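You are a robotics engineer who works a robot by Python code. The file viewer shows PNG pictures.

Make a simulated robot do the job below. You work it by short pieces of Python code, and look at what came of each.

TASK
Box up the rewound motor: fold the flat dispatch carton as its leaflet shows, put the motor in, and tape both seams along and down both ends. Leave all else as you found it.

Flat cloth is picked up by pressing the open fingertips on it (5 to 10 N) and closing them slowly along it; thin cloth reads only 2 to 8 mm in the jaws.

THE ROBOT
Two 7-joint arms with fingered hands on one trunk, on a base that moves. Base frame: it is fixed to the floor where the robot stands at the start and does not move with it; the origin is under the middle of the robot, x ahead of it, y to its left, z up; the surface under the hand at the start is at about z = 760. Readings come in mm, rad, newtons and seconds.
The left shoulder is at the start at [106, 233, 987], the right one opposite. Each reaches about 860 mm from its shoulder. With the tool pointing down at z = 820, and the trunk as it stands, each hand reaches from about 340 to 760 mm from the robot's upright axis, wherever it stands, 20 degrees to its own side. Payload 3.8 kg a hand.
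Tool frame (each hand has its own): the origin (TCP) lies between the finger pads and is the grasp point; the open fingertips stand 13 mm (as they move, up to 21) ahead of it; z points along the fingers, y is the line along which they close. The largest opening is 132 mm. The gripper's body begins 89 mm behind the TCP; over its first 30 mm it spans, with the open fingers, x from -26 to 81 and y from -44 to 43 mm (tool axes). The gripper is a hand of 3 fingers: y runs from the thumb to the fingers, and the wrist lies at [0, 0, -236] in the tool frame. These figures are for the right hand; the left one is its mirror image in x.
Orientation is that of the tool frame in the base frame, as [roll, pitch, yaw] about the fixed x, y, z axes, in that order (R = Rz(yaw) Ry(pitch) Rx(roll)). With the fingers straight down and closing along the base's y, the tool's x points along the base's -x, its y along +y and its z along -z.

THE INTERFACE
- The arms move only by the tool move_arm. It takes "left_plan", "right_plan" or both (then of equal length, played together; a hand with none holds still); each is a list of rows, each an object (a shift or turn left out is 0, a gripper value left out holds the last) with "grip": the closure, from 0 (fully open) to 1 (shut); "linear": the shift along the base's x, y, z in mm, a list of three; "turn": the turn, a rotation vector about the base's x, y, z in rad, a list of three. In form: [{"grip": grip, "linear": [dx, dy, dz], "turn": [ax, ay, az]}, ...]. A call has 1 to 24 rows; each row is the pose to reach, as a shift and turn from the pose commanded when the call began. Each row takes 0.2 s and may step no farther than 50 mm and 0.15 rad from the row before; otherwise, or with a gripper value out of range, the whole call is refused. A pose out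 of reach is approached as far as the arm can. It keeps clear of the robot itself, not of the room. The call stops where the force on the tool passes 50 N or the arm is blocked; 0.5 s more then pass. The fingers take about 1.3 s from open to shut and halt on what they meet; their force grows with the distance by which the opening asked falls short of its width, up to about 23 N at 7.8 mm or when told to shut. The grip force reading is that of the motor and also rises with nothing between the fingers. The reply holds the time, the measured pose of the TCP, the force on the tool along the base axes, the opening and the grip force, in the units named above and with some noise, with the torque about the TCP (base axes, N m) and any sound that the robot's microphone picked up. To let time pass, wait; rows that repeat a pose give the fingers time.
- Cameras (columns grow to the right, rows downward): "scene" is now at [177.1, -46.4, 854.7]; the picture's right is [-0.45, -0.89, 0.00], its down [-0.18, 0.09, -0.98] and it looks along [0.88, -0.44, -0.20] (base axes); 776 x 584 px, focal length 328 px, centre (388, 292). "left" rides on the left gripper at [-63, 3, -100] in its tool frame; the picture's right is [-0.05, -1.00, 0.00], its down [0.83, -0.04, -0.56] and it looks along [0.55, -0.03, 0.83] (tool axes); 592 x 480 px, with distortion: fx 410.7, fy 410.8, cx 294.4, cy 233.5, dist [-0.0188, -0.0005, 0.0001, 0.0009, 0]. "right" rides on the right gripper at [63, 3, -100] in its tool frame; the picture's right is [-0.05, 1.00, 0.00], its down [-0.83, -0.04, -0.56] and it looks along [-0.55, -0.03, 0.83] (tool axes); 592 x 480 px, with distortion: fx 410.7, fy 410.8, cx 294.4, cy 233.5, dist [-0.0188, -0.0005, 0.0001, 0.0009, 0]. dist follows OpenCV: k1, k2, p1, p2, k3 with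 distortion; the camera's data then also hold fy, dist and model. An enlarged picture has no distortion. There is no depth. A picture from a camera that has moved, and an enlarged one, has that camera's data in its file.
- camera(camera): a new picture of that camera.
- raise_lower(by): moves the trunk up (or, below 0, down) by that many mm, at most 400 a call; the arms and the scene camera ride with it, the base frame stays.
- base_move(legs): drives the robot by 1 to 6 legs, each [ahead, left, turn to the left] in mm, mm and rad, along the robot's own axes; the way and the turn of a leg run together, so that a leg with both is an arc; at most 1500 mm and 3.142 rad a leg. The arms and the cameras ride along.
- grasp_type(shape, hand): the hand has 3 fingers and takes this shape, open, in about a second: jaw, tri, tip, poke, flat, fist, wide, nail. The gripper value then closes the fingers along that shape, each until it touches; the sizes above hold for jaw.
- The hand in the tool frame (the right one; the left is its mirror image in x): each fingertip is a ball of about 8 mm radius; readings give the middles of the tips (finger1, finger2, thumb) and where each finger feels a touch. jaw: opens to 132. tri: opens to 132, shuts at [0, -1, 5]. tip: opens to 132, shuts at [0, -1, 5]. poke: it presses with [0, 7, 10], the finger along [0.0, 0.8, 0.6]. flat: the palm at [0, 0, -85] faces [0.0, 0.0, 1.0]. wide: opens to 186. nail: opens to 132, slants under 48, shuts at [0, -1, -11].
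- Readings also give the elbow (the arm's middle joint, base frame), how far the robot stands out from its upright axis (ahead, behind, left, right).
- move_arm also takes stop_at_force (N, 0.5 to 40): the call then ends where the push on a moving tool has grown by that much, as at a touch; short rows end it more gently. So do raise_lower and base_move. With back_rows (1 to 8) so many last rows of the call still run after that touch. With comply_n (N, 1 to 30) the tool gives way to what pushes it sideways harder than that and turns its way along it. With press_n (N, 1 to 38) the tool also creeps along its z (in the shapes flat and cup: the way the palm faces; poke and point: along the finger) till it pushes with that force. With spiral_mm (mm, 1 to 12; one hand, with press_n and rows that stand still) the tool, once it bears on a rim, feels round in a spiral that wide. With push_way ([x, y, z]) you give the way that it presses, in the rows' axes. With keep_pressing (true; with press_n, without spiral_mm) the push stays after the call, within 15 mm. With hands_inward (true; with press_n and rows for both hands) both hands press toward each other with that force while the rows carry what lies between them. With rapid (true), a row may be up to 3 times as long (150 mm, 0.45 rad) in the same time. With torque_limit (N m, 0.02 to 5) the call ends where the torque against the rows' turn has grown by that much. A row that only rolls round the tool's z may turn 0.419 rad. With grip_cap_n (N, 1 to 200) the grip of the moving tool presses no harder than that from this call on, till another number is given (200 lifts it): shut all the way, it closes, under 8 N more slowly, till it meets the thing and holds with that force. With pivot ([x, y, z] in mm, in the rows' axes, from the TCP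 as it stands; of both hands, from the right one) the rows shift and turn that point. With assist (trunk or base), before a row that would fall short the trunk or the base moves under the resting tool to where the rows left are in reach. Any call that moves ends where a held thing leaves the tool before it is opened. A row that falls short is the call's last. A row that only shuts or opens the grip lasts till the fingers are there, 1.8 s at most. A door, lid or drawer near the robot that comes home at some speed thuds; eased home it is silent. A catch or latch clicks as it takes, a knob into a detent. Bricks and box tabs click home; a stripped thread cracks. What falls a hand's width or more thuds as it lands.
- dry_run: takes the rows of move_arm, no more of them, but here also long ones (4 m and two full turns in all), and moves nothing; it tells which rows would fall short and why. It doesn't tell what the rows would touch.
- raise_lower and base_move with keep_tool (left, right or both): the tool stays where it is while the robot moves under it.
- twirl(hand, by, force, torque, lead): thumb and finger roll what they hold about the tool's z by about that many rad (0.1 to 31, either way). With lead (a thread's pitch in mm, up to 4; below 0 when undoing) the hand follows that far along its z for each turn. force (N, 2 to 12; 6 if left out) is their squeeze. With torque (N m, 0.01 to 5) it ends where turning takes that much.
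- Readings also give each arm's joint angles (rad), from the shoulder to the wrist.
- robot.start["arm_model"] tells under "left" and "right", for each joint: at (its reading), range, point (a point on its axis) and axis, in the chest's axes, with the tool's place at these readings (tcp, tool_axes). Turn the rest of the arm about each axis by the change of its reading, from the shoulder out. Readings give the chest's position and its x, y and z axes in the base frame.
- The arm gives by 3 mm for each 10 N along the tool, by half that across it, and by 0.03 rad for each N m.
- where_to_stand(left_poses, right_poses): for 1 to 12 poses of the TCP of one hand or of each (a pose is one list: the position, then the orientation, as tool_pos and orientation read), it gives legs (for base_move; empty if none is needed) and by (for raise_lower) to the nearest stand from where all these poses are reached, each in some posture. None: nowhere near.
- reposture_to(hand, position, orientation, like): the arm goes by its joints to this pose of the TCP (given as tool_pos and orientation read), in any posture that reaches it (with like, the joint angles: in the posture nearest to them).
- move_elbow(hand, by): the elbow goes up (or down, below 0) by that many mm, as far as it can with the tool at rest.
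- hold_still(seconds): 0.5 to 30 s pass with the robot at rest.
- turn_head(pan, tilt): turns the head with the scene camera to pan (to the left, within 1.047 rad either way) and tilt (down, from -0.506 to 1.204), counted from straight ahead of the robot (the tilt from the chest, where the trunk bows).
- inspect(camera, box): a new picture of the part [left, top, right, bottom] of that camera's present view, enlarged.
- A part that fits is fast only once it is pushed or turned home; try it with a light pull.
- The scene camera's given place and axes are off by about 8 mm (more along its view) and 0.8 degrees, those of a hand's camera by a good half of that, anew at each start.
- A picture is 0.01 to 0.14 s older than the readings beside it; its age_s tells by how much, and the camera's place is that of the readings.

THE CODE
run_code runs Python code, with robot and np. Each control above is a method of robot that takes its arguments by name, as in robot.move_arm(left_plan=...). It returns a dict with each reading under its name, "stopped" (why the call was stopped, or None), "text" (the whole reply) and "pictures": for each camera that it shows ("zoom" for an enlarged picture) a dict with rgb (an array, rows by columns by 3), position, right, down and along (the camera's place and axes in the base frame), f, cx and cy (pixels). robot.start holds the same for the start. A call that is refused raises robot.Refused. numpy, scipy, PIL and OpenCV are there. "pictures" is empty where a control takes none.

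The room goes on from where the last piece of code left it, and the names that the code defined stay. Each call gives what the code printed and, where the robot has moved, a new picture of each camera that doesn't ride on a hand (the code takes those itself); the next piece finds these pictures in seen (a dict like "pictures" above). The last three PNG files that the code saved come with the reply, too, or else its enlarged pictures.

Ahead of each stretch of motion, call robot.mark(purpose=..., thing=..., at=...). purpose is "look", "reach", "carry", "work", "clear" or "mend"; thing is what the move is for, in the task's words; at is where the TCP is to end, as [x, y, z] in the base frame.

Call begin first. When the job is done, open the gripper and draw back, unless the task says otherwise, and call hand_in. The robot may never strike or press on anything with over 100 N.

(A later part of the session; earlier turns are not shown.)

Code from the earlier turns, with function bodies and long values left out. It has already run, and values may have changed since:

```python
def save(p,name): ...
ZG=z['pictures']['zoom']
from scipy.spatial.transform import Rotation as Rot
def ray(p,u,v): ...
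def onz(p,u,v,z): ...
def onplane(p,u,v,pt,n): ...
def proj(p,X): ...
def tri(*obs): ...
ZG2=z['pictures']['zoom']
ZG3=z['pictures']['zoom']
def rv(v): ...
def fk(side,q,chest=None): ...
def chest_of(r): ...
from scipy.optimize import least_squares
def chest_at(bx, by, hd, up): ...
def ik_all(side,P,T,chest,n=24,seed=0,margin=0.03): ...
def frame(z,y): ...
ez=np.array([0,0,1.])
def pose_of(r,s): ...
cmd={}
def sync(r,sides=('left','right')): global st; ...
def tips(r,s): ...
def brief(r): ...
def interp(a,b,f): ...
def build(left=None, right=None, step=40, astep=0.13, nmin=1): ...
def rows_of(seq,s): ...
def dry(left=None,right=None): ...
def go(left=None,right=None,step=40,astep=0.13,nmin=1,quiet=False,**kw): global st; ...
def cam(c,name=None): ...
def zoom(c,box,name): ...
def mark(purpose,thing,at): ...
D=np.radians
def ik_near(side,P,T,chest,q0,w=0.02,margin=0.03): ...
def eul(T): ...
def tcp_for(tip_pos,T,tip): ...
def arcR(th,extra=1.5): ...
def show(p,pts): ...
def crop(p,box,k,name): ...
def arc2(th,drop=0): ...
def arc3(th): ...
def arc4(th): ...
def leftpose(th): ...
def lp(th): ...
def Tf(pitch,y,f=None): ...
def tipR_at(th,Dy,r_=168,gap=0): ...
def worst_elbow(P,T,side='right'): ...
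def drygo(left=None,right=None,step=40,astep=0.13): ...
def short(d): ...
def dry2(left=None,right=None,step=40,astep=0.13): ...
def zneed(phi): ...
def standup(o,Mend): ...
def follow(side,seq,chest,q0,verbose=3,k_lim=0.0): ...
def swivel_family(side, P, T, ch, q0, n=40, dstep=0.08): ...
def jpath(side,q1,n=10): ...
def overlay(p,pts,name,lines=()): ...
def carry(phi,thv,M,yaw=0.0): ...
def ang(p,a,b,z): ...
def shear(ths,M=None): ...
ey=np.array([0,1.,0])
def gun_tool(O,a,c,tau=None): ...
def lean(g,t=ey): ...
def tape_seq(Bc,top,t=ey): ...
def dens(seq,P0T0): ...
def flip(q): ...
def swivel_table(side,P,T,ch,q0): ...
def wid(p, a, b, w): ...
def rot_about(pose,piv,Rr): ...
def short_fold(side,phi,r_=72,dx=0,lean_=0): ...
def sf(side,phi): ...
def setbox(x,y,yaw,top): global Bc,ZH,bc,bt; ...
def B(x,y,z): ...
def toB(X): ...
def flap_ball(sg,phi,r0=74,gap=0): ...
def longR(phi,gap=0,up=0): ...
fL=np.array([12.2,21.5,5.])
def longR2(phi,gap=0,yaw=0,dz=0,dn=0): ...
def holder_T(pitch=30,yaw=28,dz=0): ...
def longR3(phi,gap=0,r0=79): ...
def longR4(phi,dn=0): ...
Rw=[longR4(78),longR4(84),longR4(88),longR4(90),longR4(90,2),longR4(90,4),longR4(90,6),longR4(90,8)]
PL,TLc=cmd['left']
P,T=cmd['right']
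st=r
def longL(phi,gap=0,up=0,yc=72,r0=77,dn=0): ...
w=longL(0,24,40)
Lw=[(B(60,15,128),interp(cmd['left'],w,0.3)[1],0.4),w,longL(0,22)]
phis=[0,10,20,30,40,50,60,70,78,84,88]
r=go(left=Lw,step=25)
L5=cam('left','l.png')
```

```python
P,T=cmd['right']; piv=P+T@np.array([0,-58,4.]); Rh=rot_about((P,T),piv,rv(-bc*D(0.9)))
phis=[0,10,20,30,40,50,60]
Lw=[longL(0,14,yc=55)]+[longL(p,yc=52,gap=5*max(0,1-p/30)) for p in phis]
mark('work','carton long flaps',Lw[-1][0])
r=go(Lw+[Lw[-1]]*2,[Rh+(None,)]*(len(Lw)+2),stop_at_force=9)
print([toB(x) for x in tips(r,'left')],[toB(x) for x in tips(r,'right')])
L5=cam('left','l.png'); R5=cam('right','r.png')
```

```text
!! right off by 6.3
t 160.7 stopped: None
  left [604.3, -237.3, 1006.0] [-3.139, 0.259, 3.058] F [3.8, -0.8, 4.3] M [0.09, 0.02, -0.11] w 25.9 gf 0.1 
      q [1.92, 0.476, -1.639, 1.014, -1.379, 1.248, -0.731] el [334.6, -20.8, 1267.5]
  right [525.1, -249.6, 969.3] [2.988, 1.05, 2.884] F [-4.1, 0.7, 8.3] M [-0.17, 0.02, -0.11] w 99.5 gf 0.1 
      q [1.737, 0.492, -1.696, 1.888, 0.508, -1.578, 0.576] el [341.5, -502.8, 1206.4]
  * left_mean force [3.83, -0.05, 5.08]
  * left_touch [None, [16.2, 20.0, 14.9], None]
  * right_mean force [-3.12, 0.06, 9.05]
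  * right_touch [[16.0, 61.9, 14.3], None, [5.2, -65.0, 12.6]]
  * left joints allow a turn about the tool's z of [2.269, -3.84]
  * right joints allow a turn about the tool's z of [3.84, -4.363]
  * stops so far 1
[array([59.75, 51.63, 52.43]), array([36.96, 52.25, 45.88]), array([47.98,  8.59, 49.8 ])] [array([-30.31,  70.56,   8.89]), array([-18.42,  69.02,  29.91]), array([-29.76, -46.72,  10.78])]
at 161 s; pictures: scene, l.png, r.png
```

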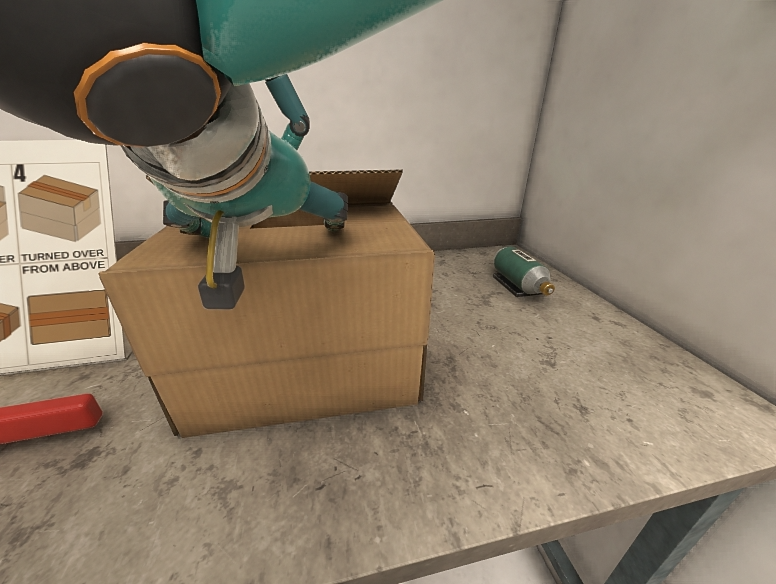

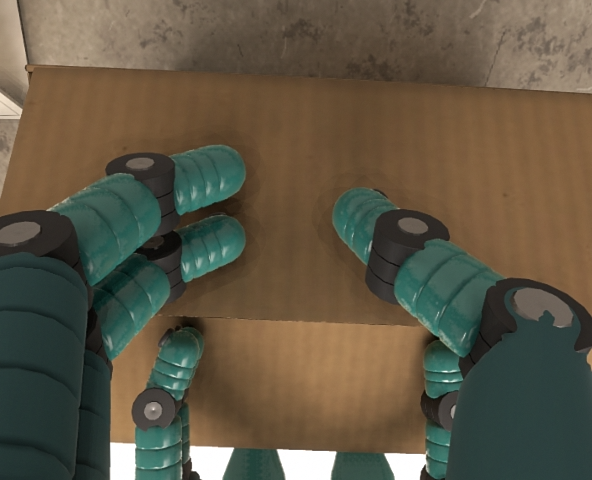

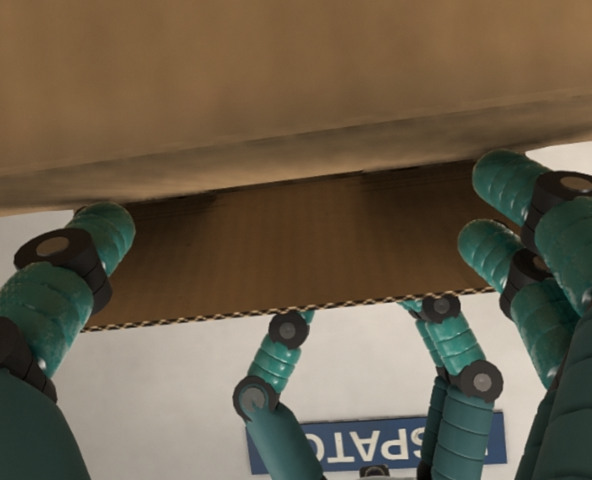

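```python
Lw=[longL(p,yc=52) for p in (67,74,80,85,89)]+[longL(90,yc=52,dn=1.5)]
mark('work','carton long flaps',Lw[-1][0])
r=go(Lw+[Lw[-1]]*3,stop_at_force=9)
print([toB(x) for x in tips(r,'left')],[toB(x) for x in tips(r,'right')])
L5=cam('left','l.png'); R5=cam('right','r.png')
```

```text
t 163.1 stopped: None
  left [594.8, -238.1, 971.2] [3.14, 0.094, 3.053] F [2.0, -0.6, 4.9] M [0.08, 0.01, -0.05] w 25.9 gf 0.2 
      q [1.85, 0.356, -1.616, 0.773, -1.292, 1.368, -0.892] el [335.8, -53.9, 1235.5]
  right [527.4, -249.8, 970.0] [2.985, 1.048, 2.879] F [-2.0, 0.4, 8.6] M [0.0, -0.02, 0.04] w 98.2 gf 0.1 
      q [1.735, 0.492, -1.696, 1.888, 0.506, -1.576, 0.576] el [339.8, -504.9, 1205.1]
  * left_mean force [2.19, -0.7, 4.84]
  * left_touch [None, [15.6, 19.8, 13.6], None]
  * right_mean force [-1.3, 1.04, 8.82]
  * right_touch [[16.1, 60.2, 14.2], None, [4.9, -64.4, 12.5]]
  * left joints allow a turn about the tool's z of [2.094, -4.014]
  * stops so far 1
[array([50.01, 49.96, 15.6 ]), array([26.46, 50.69, 12.88]), array([37.78,  6.98, 14.78])] [array([-27.79,  69.49,   9.42]), array([-15.95,  68.97,  30.7 ]), array([-28.16, -45.57,  11.22])]
at 163 s; pictures: scene, l.png, r.png
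```

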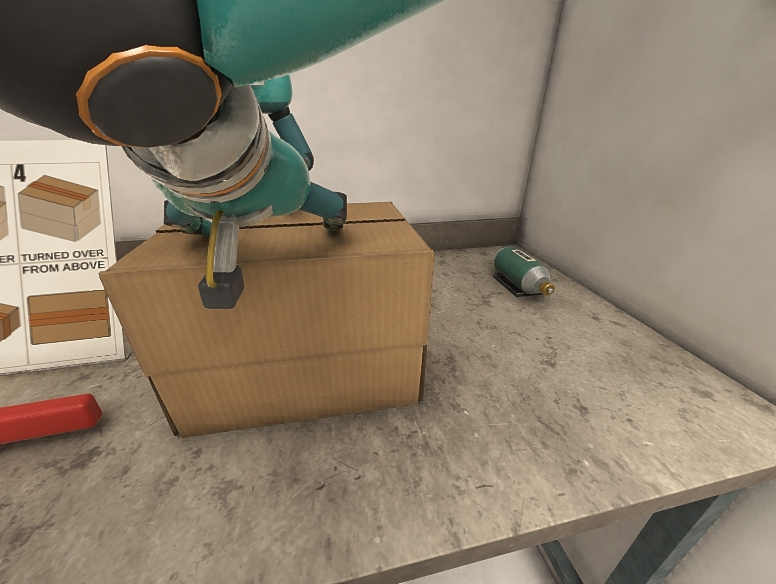

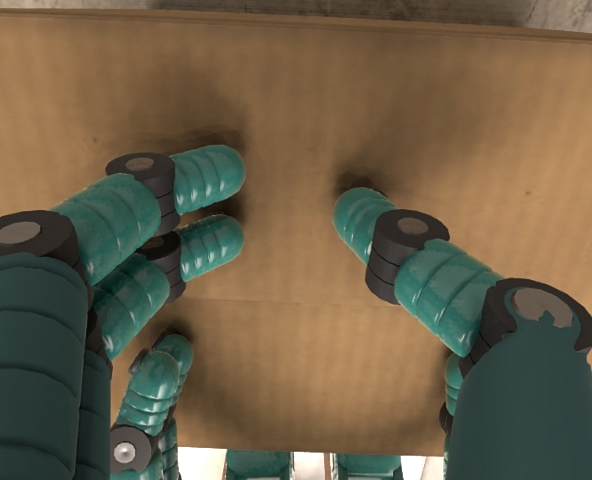

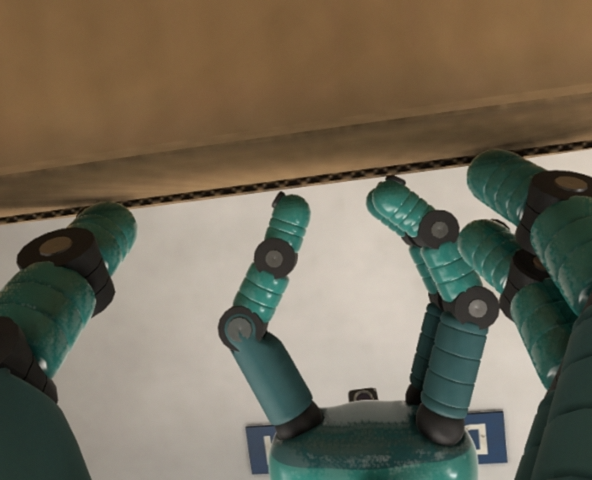

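```python
P,T=cmd['left']
mark('work','carton long flaps',P-ez*4)
r=go([(P-ez*4+bc*1,T,None)]+[(None,None,None)]*3,step=1.5,stop_at_force=8)
print([toB(x) for x in tips(r,'left')],[toB(x) for x in tips(r,'right')])
L5=cam('left','l.png'); R5=cam('right','r.png'); z=zoom('scene',[290,180,450,300],'z1.png')
```

```text
t 164.5 stopped: None
  left [594.7, -237.5, 969.3] [3.138, 0.094, 3.053] F [-0.1, -1.0, 9.1] M [0.16, 0.09, 0.02] w 25.9 gf 0.0 
      q [1.845, 0.351, -1.616, 0.763, -1.292, 1.37, -0.897] el [338.3, -54.6, 1230.5]
  right [527.8, -249.9, 969.9] [2.985, 1.05, 2.88] F [-0.4, 1.4, 8.3] M [-0.13, -0.05, -0.1] w 98.2 gf 0.0 
      q [1.735, 0.49, -1.698, 1.885, 0.506, -1.576, 0.576] el [339.8, -504.9, 1205.1]
  * left_mean force [0.11, -1.0, 8.14]
  * left_touch [None, [15.5, 20.2, 14.6], None]
  * right_mean force [-0.26, 1.12, 8.1]
  * right_touch [[16.2, 60.1, 14.0], None, [5.3, -64.6, 13.2]]
  * left joints allow a turn about the tool's z of [2.094, -4.014]
  * stops so far 1
[array([49.86, 50.56, 13.74]), array([26.31, 51.29, 11.02]), array([37.63,  7.57, 12.84])] [array([-27.42,  69.42,   9.3 ]), array([-15.63,  68.92,  30.6 ]), array([-27.68, -45.64,  11.14])]
at 165 s; pictures: scene, l.png, r.png, z1.png
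```

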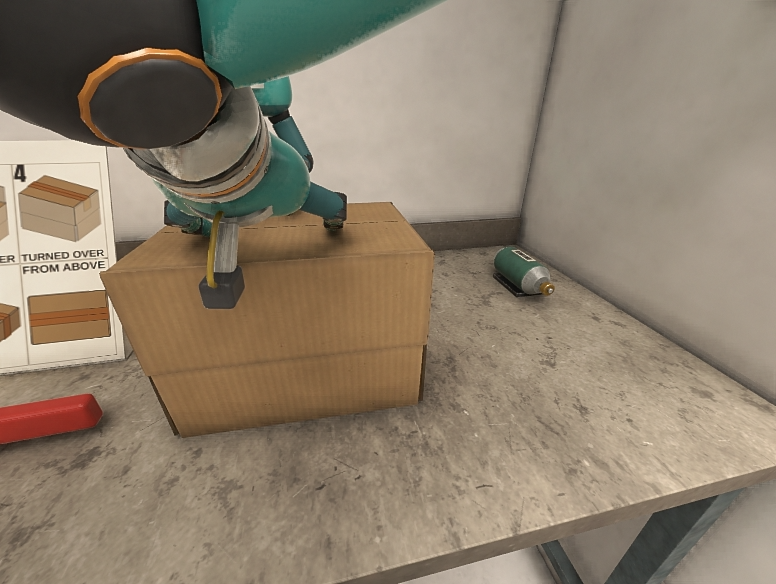

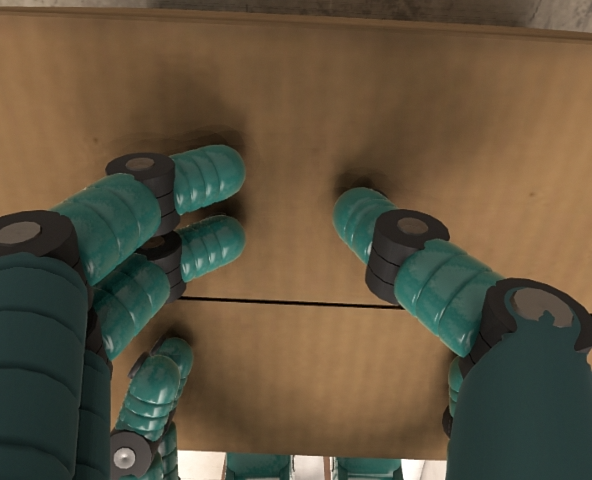

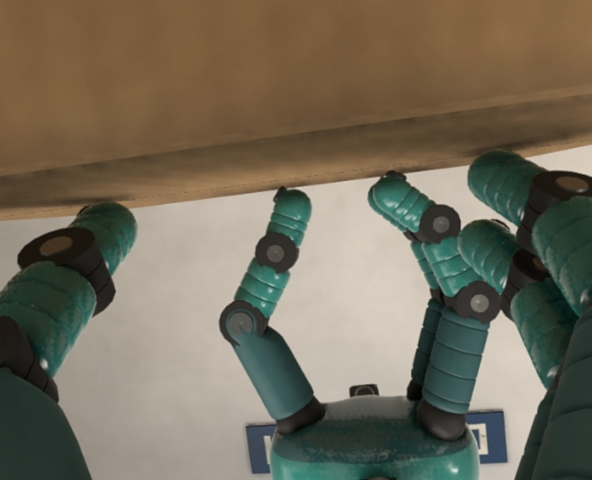

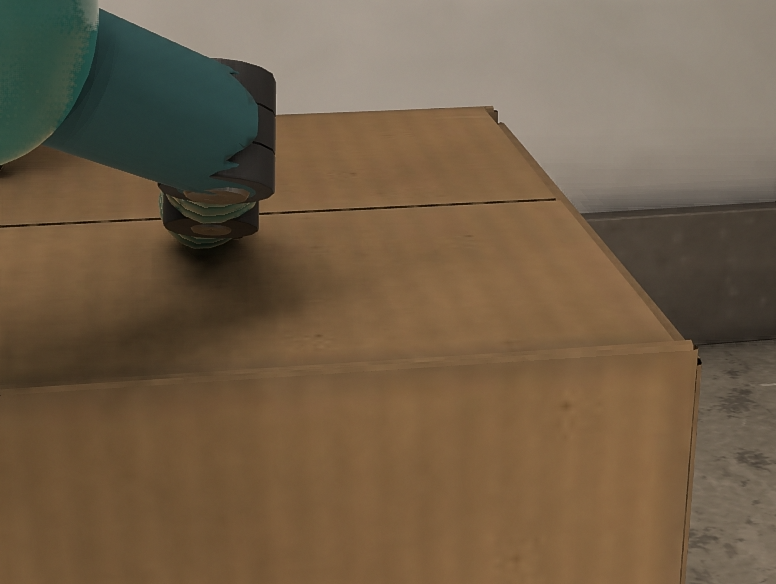

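```python
print(cmd['right'][0],pose_of(st,'right')[0])
P,T=cmd['right']; piv=P+T@np.array([16,60,14.])
Rw=[]
for yaw,lift,dn in ((0,5,1),(5,8,1.5),(10,8,1.5),(16,8,1.5),(21,8,1.5),(26,6,1.5),(26,3,1.5),(26,0.5,1.5)):
    Rr=rv(ez*D(yaw))@rv(-bc*lift/124)
    p,t=rot_about((P,T),piv,Rr); Rw.append((p-ez*dn,t,None))
print([toB(w[0]+w[1]@np.array([0,-58,4.])) for w in Rw])
print(short(dry2(None,Rw)))
mark('work','carton long flaps',Rw[-1][0])
r=go(right=Rw+[Rw[-1]]*2)
print([toB(x) for x in tips(r,'left')],[toB(x) for x in tips(r,'right')])
L5=cam('left','l.png'); R5=cam('right','r.png')
```

```text
[ 526.81 -248.58  963.36] [ 527.8 -249.9  969.9]
[array([-28.29, -44.37,   8.64]), array([-17.97, -44.01,  11.  ]), array([ -7.7 , -43.13,  11.  ]), array([  4.48, -40.9 ,  11.  ]), array([ 14.4 , -38.08,  11.  ]), array([ 24.15, -34.64,   9.09]), array([ 24.3 , -34.94,   6.22]), array([ 24.4 , -35.15,   3.83])]
every row is in reach
!! right off by 8.5
t 166.8 stopped: None
  left [594.3, -238.2, 969.4] [3.138, 0.095, 3.053] F [0.4, -2.0, 7.4] M [0.19, 0.08, 0.0] w 25.8 gf 0.0 
      q [1.85, 0.354, -1.616, 0.768, -1.292, 1.37, -0.894] el [337.6, -52.5, 1233.7]
  right [554.4, -249.7, 970.3] [2.988, 1.052, -2.947] F [-0.5, 0.0, 8.3] M [0.19, 0.06, -0.06] w 99.8 gf 0.1 
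      q [1.73, 0.749, -1.777, 1.946, 0.281, -1.009, 0.372] el [325.6, -583.2, 1225.5]
  * left_mean force [0.82, -1.68, 8.08]
  * left_touch [None, [16.0, 20.8, 14.1], None]
  * right_mean force [-0.79, -0.1, 8.35]
  * right_touch [[15.9, 62.0, 14.9], None, [5.2, -64.8, 12.5]]
  * right joints allow a turn about the tool's z of [4.363, -4.363]
  * stops so far 1
[array([49.52, 49.83, 13.85]), array([25.98, 50.56, 11.11]), array([37.3 ,  6.84, 12.94])] [array([-27.35,  67.58,   9.42]), array([-15.54,  71.22,  30.92]), array([ 24.76, -39.1 ,  12.06])]
at 167 s; pictures: scene, l.png, r.png
```

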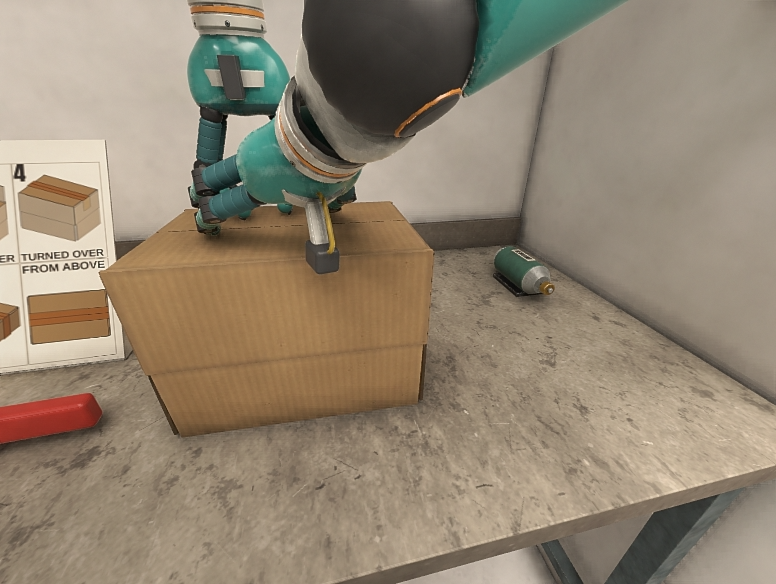

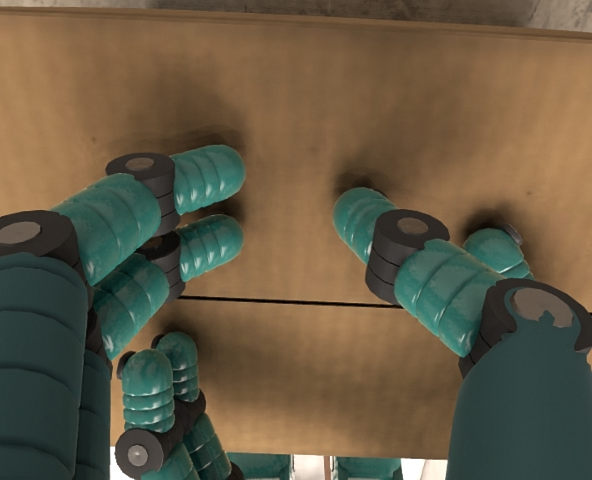

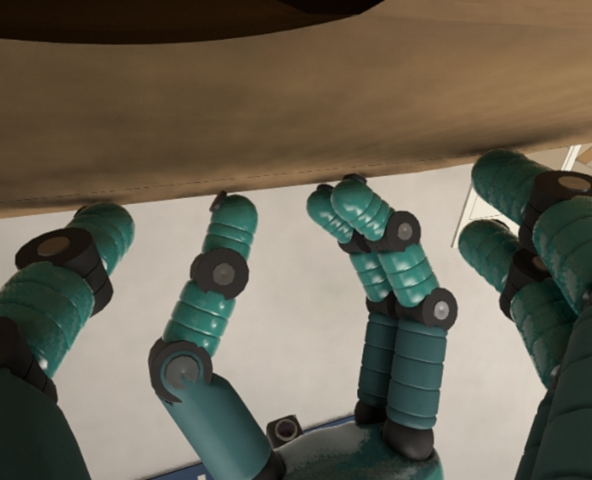

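```python
P,T=pose_of(st,'right')
print('cam',toB(R5['position']),[toB(P+T@np.array(v)) for v in ([81,0,-100],[55,0,-89],[70,-15,-92],[70,15,-92])])
z=zoom('scene',[270,190,390,290],'z1.png')
ch=chest_of(st)
for q,e in swivel_family('right',P,T,ch,st['right_joint angles'],n=20,dstep=0.1)[::2]: print(q,e.round(),toB(e).round())
```

```text
cam [-109.92  -29.79   13.8 ] [array([-118.6 ,  -35.54,   -3.04]), array([-97.62, -27.71,  14.15]), array([-101.07,  -44.62,    1.45]), array([-113.14,  -17.26,    3.73])]
[ 0.56 -0.29 -0.13  1.91 -0.12 -1.28 -1.61] [ 133. -381.  903.] [-410. -153.  -49.]
[ 0.61 -0.06 -0.29  1.92 -0.04 -1.3  -1.35] [ 162. -444.  899.] [-375. -214.  -53.]
[ 0.7   0.16 -0.46  1.92  0.05 -1.3  -1.08] [ 195. -505.  916.] [-337. -271.  -36.]
[ 0.81  0.36 -0.63  1.93  0.13 -1.27 -0.82] [ 229. -555.  951.] [-300. -318.   -1.]
[ 0.95  0.53 -0.83  1.94  0.2  -1.23 -0.57] [ 259. -591. 1000.] [-266. -352.   48.]
[ 1.13  0.66 -1.05  1.94  0.24 -1.18 -0.33] [ 285. -612. 1056.] [-239. -370.  104.]
[ 1.32  0.74 -1.29  1.95  0.27 -1.13 -0.09] [ 304. -616. 1115.] [-219. -373.  163.]
[ 1.53  0.77 -1.53  1.95  0.29 -1.07  0.14] [ 317. -607. 1172.] [-207. -363.  220.]
[ 1.73  0.75 -1.78  1.95  0.28 -1.01  0.37] [ 324. -586. 1227.] [-202. -341.  275.]
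[ 1.92  0.69 -2.01  1.95  0.26 -0.95  0.62] [ 324. -553. 1276.] [-205. -308.  324.]
[ 2.1   0.59 -2.22  1.94  0.23 -0.9   0.88] [ 318. -509. 1317.] [-215. -265.  365.]
[ 2.24  0.44 -2.42  1.93  0.18 -0.85  1.16] [ 304. -457. 1348.] [-233. -214.  396.]
at 167 s; pictures: z1.png
```

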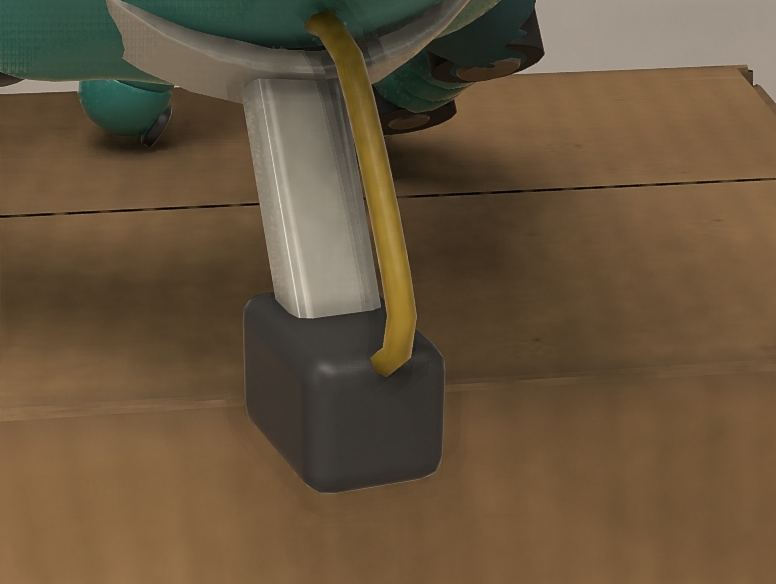

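```python
mark('work','carton long flaps',cmd['right'][0])
r=robot.move_elbow(hand='right',by=-275); st=r; brief(r)
print([toB(x) for x in tips(r,'right')])
```

```text
t 168.8 stopped: None
  left [593.9, -238.1, 969.3] [3.141, 0.092, 3.054] F [0.3, -2.3, 6.8] M [0.12, 0.13, 0.02] w 26.1 gf 0.0 
      q [1.848, 0.353, -1.616, 0.768, -1.29, 1.37, -0.894] el [337.6, -52.5, 1233.7]
  right [553.9, -249.3, 970.1] [2.986, 1.05, -2.947] F [1.6, -1.0, 9.1] M [0.16, -0.01, 0.0] w 98.5 gf 0.1 
      q [0.819, 0.372, -0.651, 1.927, 0.134, -1.267, -0.801] el [234.8, -558.0, 951.9]
  * left_touch [None, [15.8, 19.3, 13.9], None]
  * right_touch [[15.9, 61.7, 14.2], None, [5.6, -64.8, 13.6]]
  * stops so far 1
[array([-27.79,  67.17,   9.87]), array([-16.15,  71.55,  30.77]), array([ 24.3 , -38.7 ,  11.78])]
at 169 s; pictures: scene
```

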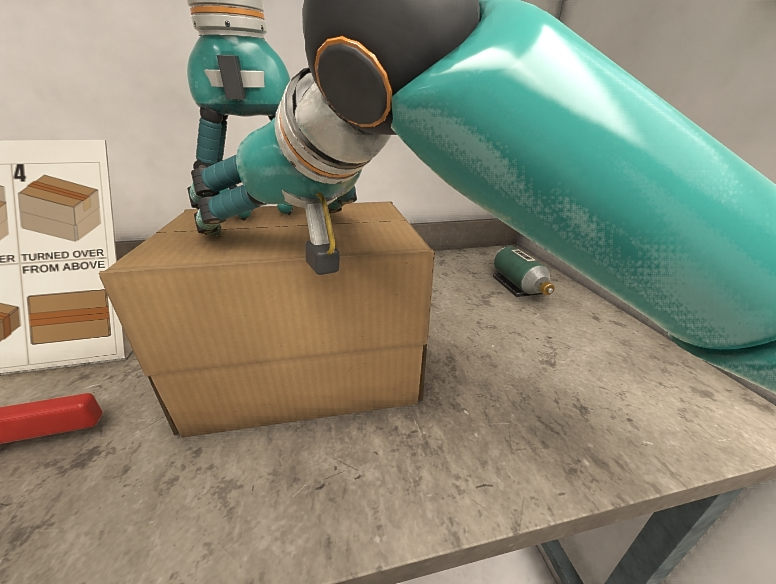

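```python
P,T=cmd['right']; piv=P+T@np.array([16,60,14.]); d_=bc*np.cos(D(26))+bt*np.sin(D(26))
p,t=rot_about((P,T),piv,rv(d_*1.5/124)); print((p+t@np.array([0,-58,4.]))[2]-(P+T@np.array([0,-58,4.]))[2])
PL,TLc=cmd['left']
mark('clear','carton long flaps',PL+ez*90)
r=go([(PL,TLc,None),(PL+ez*3,TLc,None),(PL+ez*12,TLc,None),(PL+ez*90+bt*30,TLc,0.6)],[(p-ez*2.5,t,None),(p-ez*5,t,None),(p-ez*5,t,None),(p-ez*5,t,None)],step=25)
print([toB(x) for x in tips(r,'right')])
L5=cam('left','l.png'); z=zoom('scene',[290,180,450,300],'z1.png')
```

```text
-1.4395914674927326
!! right off by 13.9
t 171.3 stopped: None
  left [598.0, -208.0, 1053.1] [3.142, 0.087, 3.054] F [-0.5, -0.3, 0.1] M [-0.01, -0.01, 0.01] w 52.0 gf 0.1 
      q [1.95, 0.447, -1.571, 0.764, -1.25, 1.506, -0.956] el [333.5, -37.5, 1273.5]
  right [554.1, -249.7, 970.1] [2.983, 1.063, -2.951] F [-0.7, -0.4, 18.2] M [-0.21, -0.2, -0.13] w 98.7 gf 0.1 
      q [0.81, 0.37, -0.651, 1.929, 0.119, -1.257, -0.799] el [229.3, -558.1, 951.0]
  * right_touch [[15.5, 60.7, 13.3], None, [5.0, -64.7, 13.1]]
  * left joints allow a turn about the tool's z of [1.92, -4.014]
  * right joints allow a turn about the tool's z of [1.571, -4.363]
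  * stops so far 1
[array([-27.64,  67.21,   9.68]), array([-15.99,  71.13,  30.89]), array([ 24.54, -39.09,  11.84])]
at 171 s; pictures: scene, l.png, z1.png
```

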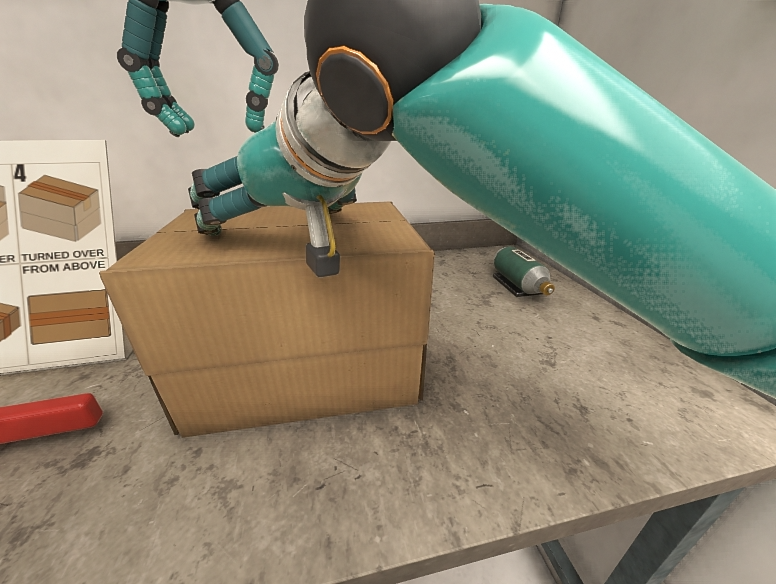

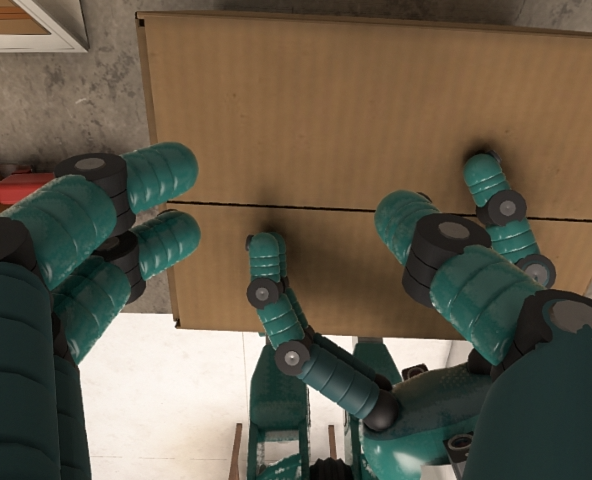

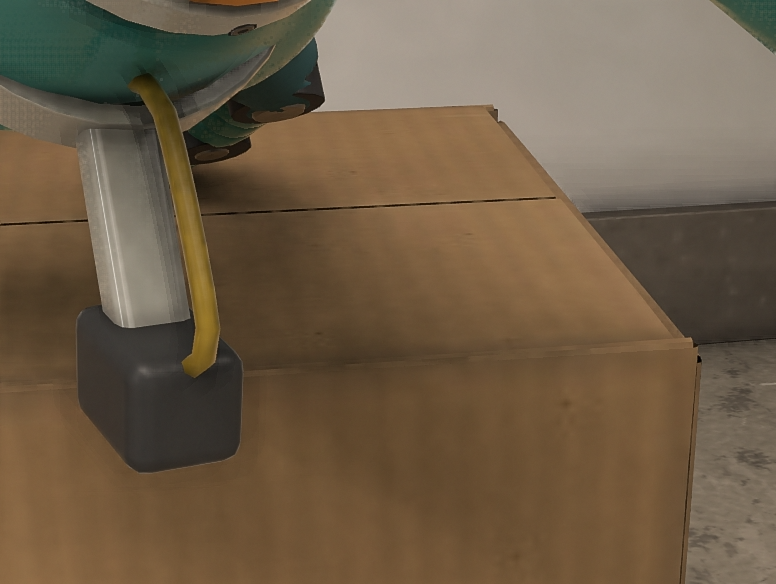

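```python
LT=L5
for nm,(u,v) in dict(seamL=(168,202),seamM=(375,210),seamR=(588,221),farL=(137,12),farR=(590,33),nearL=(176,327),nearM=(330,334),wallL1=(138,30),wallL2=(150,140)).items(): print(nm,toB(onz(L5,u,v,953)))
TAU=30
Og=np.array([539,254,788.]); Pg,Tg=gun_tool(Og,-ey,-ez); print(Pg,Tg)
w1=(np.array([560,-90,1060.]),interp(cmd['left'],(Pg,Tg),0.4)[1],0.5); w2=(Pg-Tg[:,2]*120,Tg,0.5)
print(short(dry2([w1,w2,(Pg,Tg,None)])))
mark('reach','tape gun',w2[0])
P,T=cmd['right']
r=go([w1,w2],[(P+ez*1.5,T,None)]*2,step=30)
L6=cam('left','l.png')
```

```text
seamL [ -5.09 125.59   1.  ]
seamM [-4.26 11.1   1.  ]
seamR [  -4.92 -111.59    1.  ]
farL [ 87.29 130.92   1.  ]
farR [ 89.96 -74.59   1.  ]
nearL [-95.   128.99   1.  ]
nearM [-96.    27.58   1.  ]
wallL1 [ 80.01 131.36   1.  ]
wallL2 [ 29.29 131.55   1.  ]
[505.  66. 788.] [[ 0.    1.    0.  ]
 [ 0.87 -0.    0.5 ]
 [ 0.5   0.   -0.87]]
every row is in reach
!! right off by 12.3
t 175.0 stopped: None
  left [505.6, 4.1, 892.0] [3.142, -0.524, 1.573] F [0.5, -0.5, -0.9] M [0.0, 0.02, -0.01] w 65.5 gf 0.1 
      q [1.742, 0.766, -1.827, 1.435, -1.632, 1.525, -2.121] el [326.6, 83.6, 1227.6]
  right [554.3, -249.9, 970.0] [2.982, 1.061, -2.952] F [1.2, -0.1, 16.4] M [-0.23, -0.2, -0.09] w 98.1 gf 0.0 
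      q [0.813, 0.372, -0.649, 1.932, 0.124, -1.258, -0.801] el [230.2, -555.6, 954.3]
  * right_touch [[16.0, 61.3, 12.8], None, [4.8, -64.3, 12.3]]
  * left joints allow a turn about the tool's z of [0.873, -5.061]
  * right joints allow a turn about the tool's z of [1.571, -4.363]
  * stops so far 1
at 175 s; pictures: scene, l.png
```

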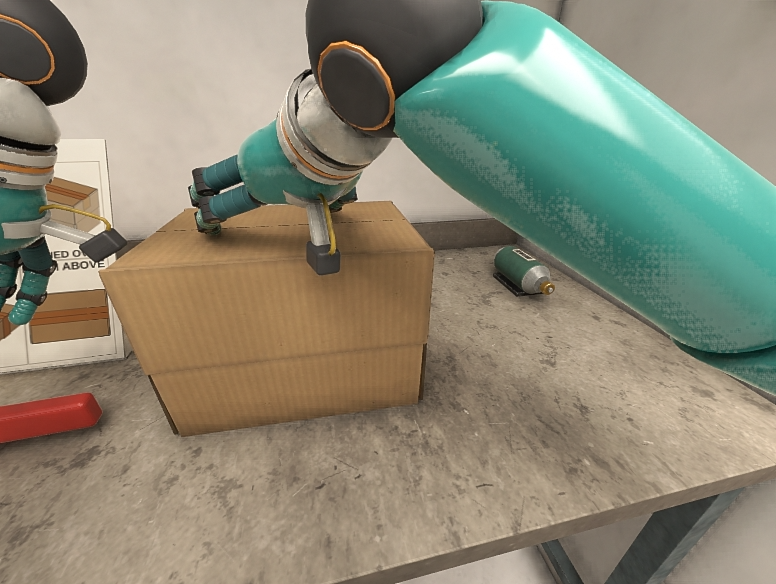

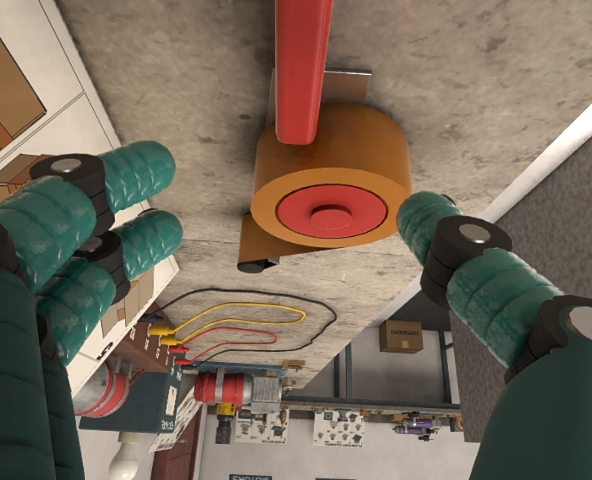

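```python
Z7=zoom('left',[220,190,340,290],'z1.png'); Z8=zoom('left',[220,0,420,162],'z2.png')
print('hub',tri((L6,330,219),(ZG2,265,264),(ZG,215,234)))
print('roller',tri((L6,250,268),(ZG3,206,127),(ZG,61,212)))
for u,v in ((277,5),(326,5),(278,140),(314,141),(297,144)): print(onz(L6,u,v,803))
print(onz(L6,371,71,763),onz(L6,275,69,763),onz(L6,326,69,763),onz(L6,267,122,763))
```

```text
hub (array([477.17, 145.24, 815.58]), [0.9, 1.2, 0.5])
roller (array([537.3 , 252.4 , 812.86]), [1.8, 1.5, 0.6])
[514.62   0.18 803.  ]
[496.25  -0.98 803.  ]
[513.41  79.03 803.  ]
[493.74  78.34 803.  ]
[502.88  81.64 803.  ]
[463.1  64.1 763. ] [517.05  66.46 763.  ] [488.44  64.49 763.  ] [522.14 110.57 763.  ]
at 175 s; pictures: z1.png, z2.png
```

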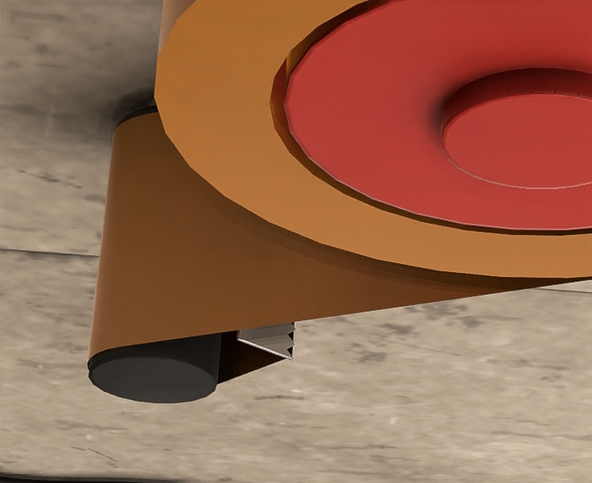

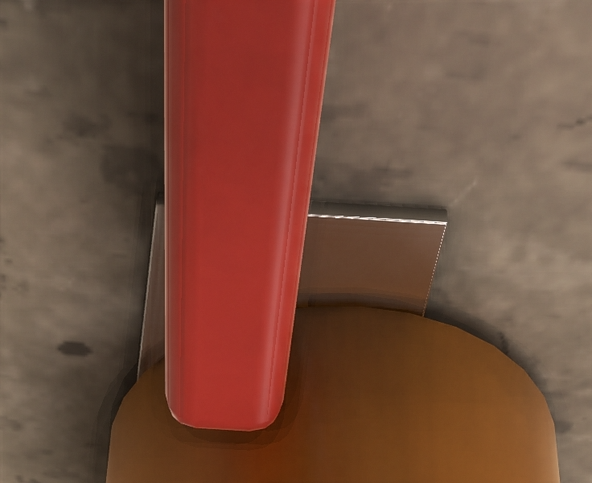

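```python
ag=np.array([0.022,-1,0]); ag/=np.linalg.norm(ag); Og=np.array([537.5,253,787.5])
GA,GB,GC=194.3,37.8,-4.0
def gun_tool(O,a,c):
    b=np.cross(c,a); z=c*np.cos(D(TAU))-a*np.sin(D(TAU))
    return O+GA*a+GB*b+GC*c, frame(z,-b)
Pg,Tg=gun_tool(Og,ag,-ez); print(Pg)
mark('reach','tape gun',Pg)
r=go([(Pg-Tg[:,2]*40,Tg,0.58),(Pg,Tg,0.58)],step=20,quiet=True)
L6=cam('left','l0.png')
r=go([(Pg,Tg,1.0)]*3)
print(r['left_fingertips'],tips(r,'left'))
L7=cam('left','l.png')
```

```text
[503.98  57.92 791.5 ]
t 178.9 stopped: None
  left [505.8, 56.8, 791.2] [3.14, -0.526, 1.591] F [0.1, 1.1, 0.9] M [0.02, -0.01, -0.06] w 19.2 gf 23.4 
      q [1.555, 0.745, -1.887, 1.307, -1.744, 1.356, -2.145] el [322.9, 99.1, 1166.6]
  right [554.0, -249.7, 970.2] [2.982, 1.061, -2.952] F [0.0, -0.3, 16.5] M [-0.2, -0.2, -0.06] w 99.1 gf 0.0 
      q [0.813, 0.374, -0.649, 1.934, 0.126, -1.258, -0.801] el [230.4, -558.6, 951.7]
  * left_mean force [0.06, 0.14, 0.02]
  * left_touch [[-11.1, 10.5, 4.3], [12.1, 10.2, 5.3], [-0.1, -11.6, 3.3]]
  * right_mean force [0.55, -0.61, 16.86]
  * right_touch [[15.4, 61.4, 14.0], None, [5.4, -64.6, 13.0]]
  * left joints allow a turn about the tool's z of [0.873, -5.236]
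  * stops so far 1
[[-11.9, 15.0, 3.8], [11.1, 16.5, 5.5], [0.7, -17.6, 3.0]] [[520.97  48.71 781.96]
 [522.06  69.48 792.04]
 [488.17  58.57 788.93]]
at 179 s; pictures: scene, l0.png, l.png
```

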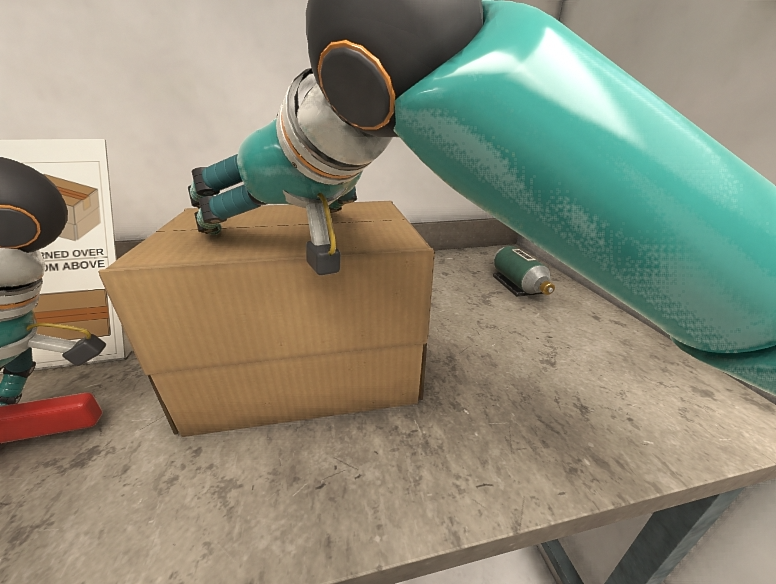

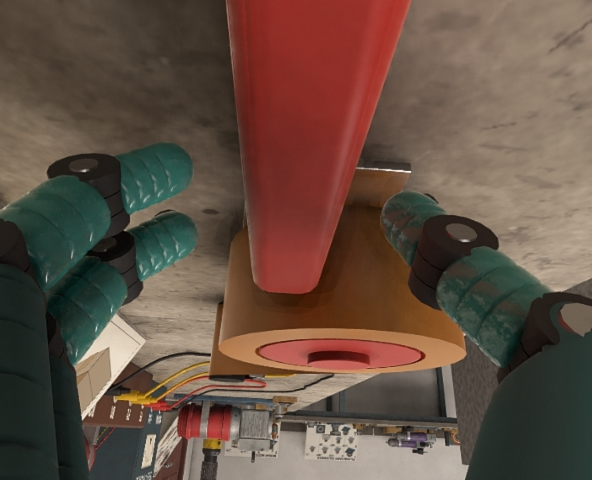

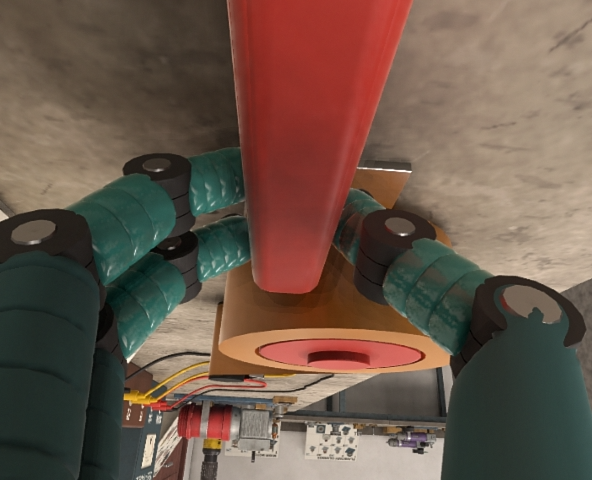

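```python
Pm,Tm=pose_of(st,'left')
GUN=dict(O=Tm.T@(Og-Pm),a=Tm.T@ag,c=Tm.T@(-ez)); GUN0=dict(GUN); print(GUN)
Pg_meas,Tg_meas=Pm,Tm
def gun_tool(O,a,c):
    a=a/np.linalg.norm(a); c=c-a*(c@a); c=c/np.linalg.norm(c)
    Gw=np.c_[a,np.cross(c,a),c]; Gt=np.c_[GUN['a'],np.cross(GUN['c'],GUN['a']),GUN['c']]
    T=Gw@Gt.T; return O-T@GUN['O'],T
def gun_of(r):
    P,T=pose_of(r,'left'); return P+T@GUN['O'],T@GUN['a'],T@GUN['c']
bg=np.cross(-ez,ag)
def tilt_gun(g,up):
    Rr=rv(bg*D(g))
    if (Rr@ag)[2]<0: Rr=Rr.T
    piv=Og-ag*12-ez*27
    return gun_tool(piv+Rr@(Og-piv)+ez*up,Rr@ag,Rr@(-ez))+(None,)
Lw=[tilt_gun(g,u) for g,u in ((3,0),(8,0),(15,1),(22,4),(28,10),(32,22))]
mark('carry','tape gun',Lw[-1][0])
r=go(Lw+[Lw[-1]]*4)
L8=cam('left','l.png')
```

```text
{'O': array([167.23,  35.5 , 101.42]), 'a': array([-0.86,  0.  , -0.5 ]), 'c': array([-0.5 , -0.  ,  0.86])}
t 181.0 stopped: None
  left [505.4, 103.1, 918.8] [3.139, 0.039, 1.597] F [1.1, 0.3, -3.9] M [-0.15, -0.12, -0.04] w 18.2 gf 23.1 
      q [1.6, 1.26, -1.628, 1.454, -1.319, 1.246, -2.644] el [238.2, 219.4, 1240.8]
  right [554.0, -249.6, 970.2] [2.982, 1.059, -2.952] F [-0.2, -0.9, 16.8] M [-0.14, -0.17, 0.0] w 99.1 gf 0.0 
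      q [0.815, 0.374, -0.648, 1.936, 0.127, -1.26, -0.801] el [233.3, -560.1, 954.0]
  * left_mean force [-0.08, -0.08, -3.51]
  * left_touch [[-12.1, 10.3, 5.1], [11.1, 8.7, 4.6], [0.0, -12.7, 2.6]]
  * right_mean force [0.06, -0.88, 16.38]
  * right_touch [[16.0, 60.6, 14.0], None, [4.8, -64.3, 13.4]]
  * left joints allow a turn about the tool's z of [0.349, -5.934]
  * stops so far 1
at 181 s; pictures: scene, l.png
```

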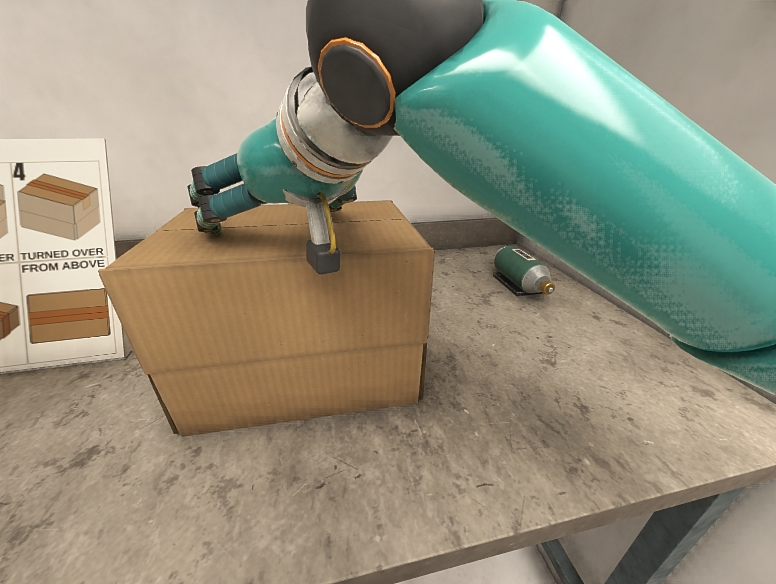

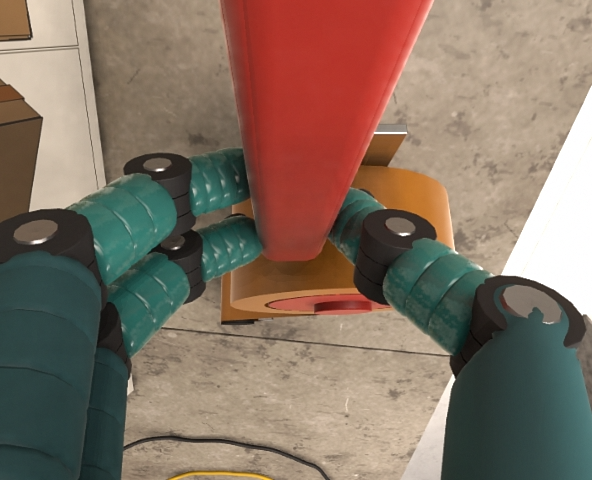

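```python
Z9=zoom('left',[200,110,460,340],'z1.png'); crop(L7,(200,150,470,400),3,'z2.png')
```

```text
at 181 s; pictures: z1.png, z2.png
```

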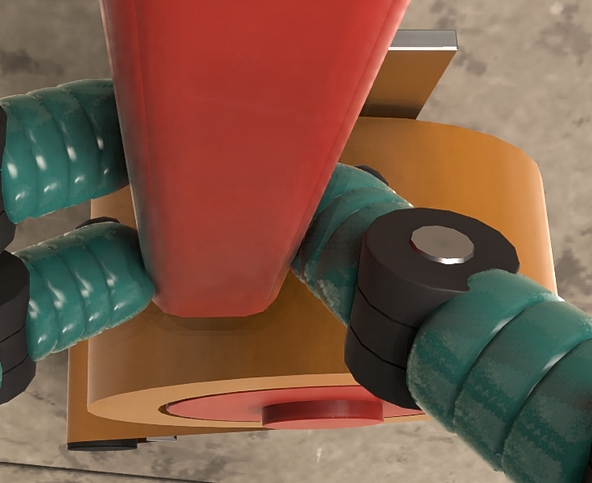

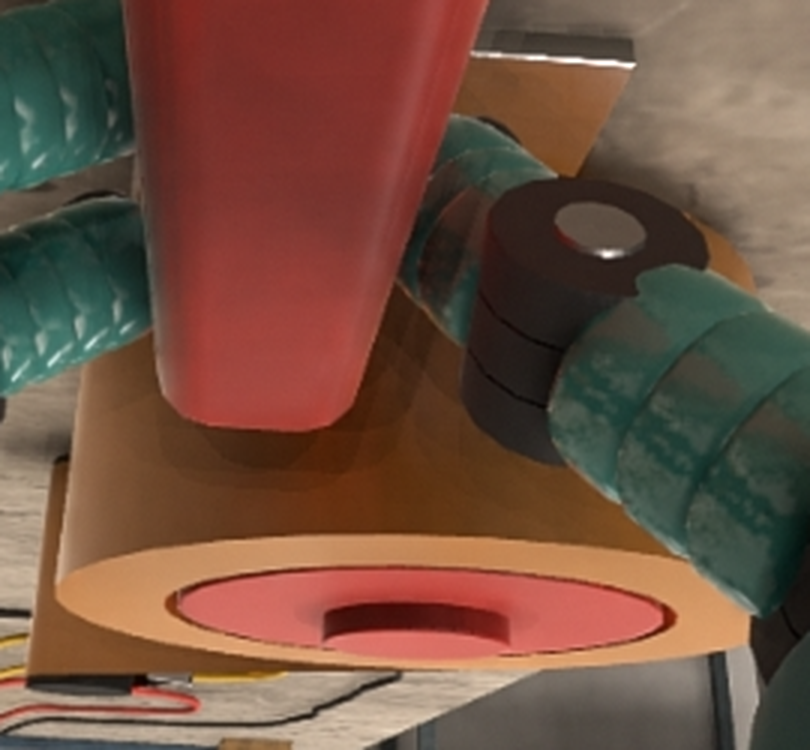

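```python
def snap(p,u,v,X):
    o,d=ray(p,u,v); return o+d*((np.array(X)-o)@d)
Wpts=dict(plate=onz(L7,411.7,171.7,763),hub=snap(L7,339,364.3,[477.2,145.2,815.6]),roller=snap(L7,226.7,378,[537.5,253,813]),
          hfront=snap(L7,285,293.3,[503.5,81,803]),rollL=snap(L7,218.7,347.3,[531,137,812]))
print(Wpts)
Gw0=np.c_[ag,bg,-ez]
MODEL={k:Gw0.T@(v-Og) for k,v in Wpts.items()}; print(MODEL)
PIN=Gw0.T@(Pg_meas+Tg_meas@np.array([0,0,4.])-Og)
def fit_gun(p,obs,r,wpin=1.0,update=True):
    P,T=pose_of(r,'left'); O,a,c=gun_of(r); G0=np.c_[a,np.cross(c,a),c]; pin=P+T@np.array([0,0,4.]); k=411/p['f']
    def pose(x): G=rv(x[:3])@G0; return pin+x[3:]-G@PIN,G
    def res(x):
        O_,G=pose(x); e=[(proj(p,O_+G@MODEL[n])[0]-np.array(uv))*k for n,uv in obs.items()]
        return np.r_[np.concatenate(e),x[3:]*wpin]
    s=least_squares(res,np.zeros(6),x_scale=[.01]*3+[1]*3); O_,G=pose(s.x)
    Gt=T.T@G; G00=np.c_[GUN0['a'],np.cross(GUN0['c'],GUN0['a']),GUN0['c']]
    print('turn in hand since grasp about a,b,c (deg)',np.degrees(Rot.from_matrix(G00.T@Gt).as_rotvec()),'shift',G.T@s.x[3:],'res',np.abs(s.fun).max().round(1),'roller',O_)
    if update: GUN.update(O=T.T@(O_-P),a=Gt[:,0],c=Gt[:,2])
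    return O_,G
O_,G=fit_gun(Z9,dict(plate=(457,49),hub=(323,421),roller=(102,446),hfront=(213,317),rollL=(87,408)),st)
print('lowest',O_+G@np.array([-12,0,27]),G)
```

```text
{'plate': array([464.79,  66.02, 763.  ]), 'hub': array([478.1 , 145.29, 815.21]), 'roller': array([538.75, 252.61, 810.63]), 'hfront': array([506.05,  81.2 , 803.36]), 'rollL': array([532.41, 136.71, 811.33])}
{'plate': array([185.33,  76.81,  24.5 ]), 'hub': array([106.38,  61.75, -27.71]), 'roller': array([  0.42,  -1.24, -23.13]), 'hfront': array([171.07,  35.22, -15.86]), 'rollL': array([116.15,   7.65, -23.83])}
turn in hand since grasp about a,b,c (deg) [ 4.84 10.49 -0.86] shift [-0.29 -0.53  6.18] res 4.7 roller [537.08 243.78 780.38]
lowest [539.56 234.34 752.49] [[ 0.03 -0.99  0.1 ]
 [-0.73 -0.09 -0.67]
 [ 0.68 -0.06 -0.73]]
at 181 s; pictures: none, as the robot has not moved
```

```python
GUN=dict(GUN0)
Lw=[tilt_gun(g,u) for g,u in ((28,12),(22,7),(15,5),(8,5),(3,5),(0.5,5),(0,2),(0,0))]
mark('mend','tape gun',Lw[-1][0])
r=go(Lw[:5],quiet=True)
r=go(Lw[5:],step=2,stop_at_force=6)
L8=cam('left','l.png')
```

```text
t 184.8 stopped: stopped in row 8 (left hand): the force on the tool changed by as much as was asked; the commanded pose now lies on the row's line, as far along as the tool got
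  left [506.9, 57.4, 799.7] [3.136, -0.518, 1.59] F [0.5, -0.1, -0.7] M [0.09, 0.05, -0.06] w 19.2 gf 22.8 
      q [1.583, 0.764, -1.89, 1.332, -1.733, 1.361, -2.143] el [325.1, 99.8, 1174.0]
  right [555.3, -249.4, 974.2] [2.987, 1.069, -2.943] F [-0.6, -0.8, 6.7] M [-0.05, -0.02, -0.07] w 99.5 gf 0.0 
      q [0.824, 0.377, -0.646, 1.944, 0.124, -1.262, -0.803] el [231.3, -557.5, 951.0]
  * left_touch [[-12.0, 11.1, 5.8], [10.9, 11.8, 5.0], [-1.3, -11.4, 2.7]]
  * right_touch [[16.2, 61.1, 14.1], None, [4.5, -63.4, 12.6]]
  * left joints allow a turn about the tool's z of [0.873, -5.236]
  * stops so far 1
  * stopped in row 8 (left hand) the force on the tool changed by as much as was asked; the commanded pose now lies on the row's line, as far along as the tool got
at 185 s; pictures: scene, l.png
```

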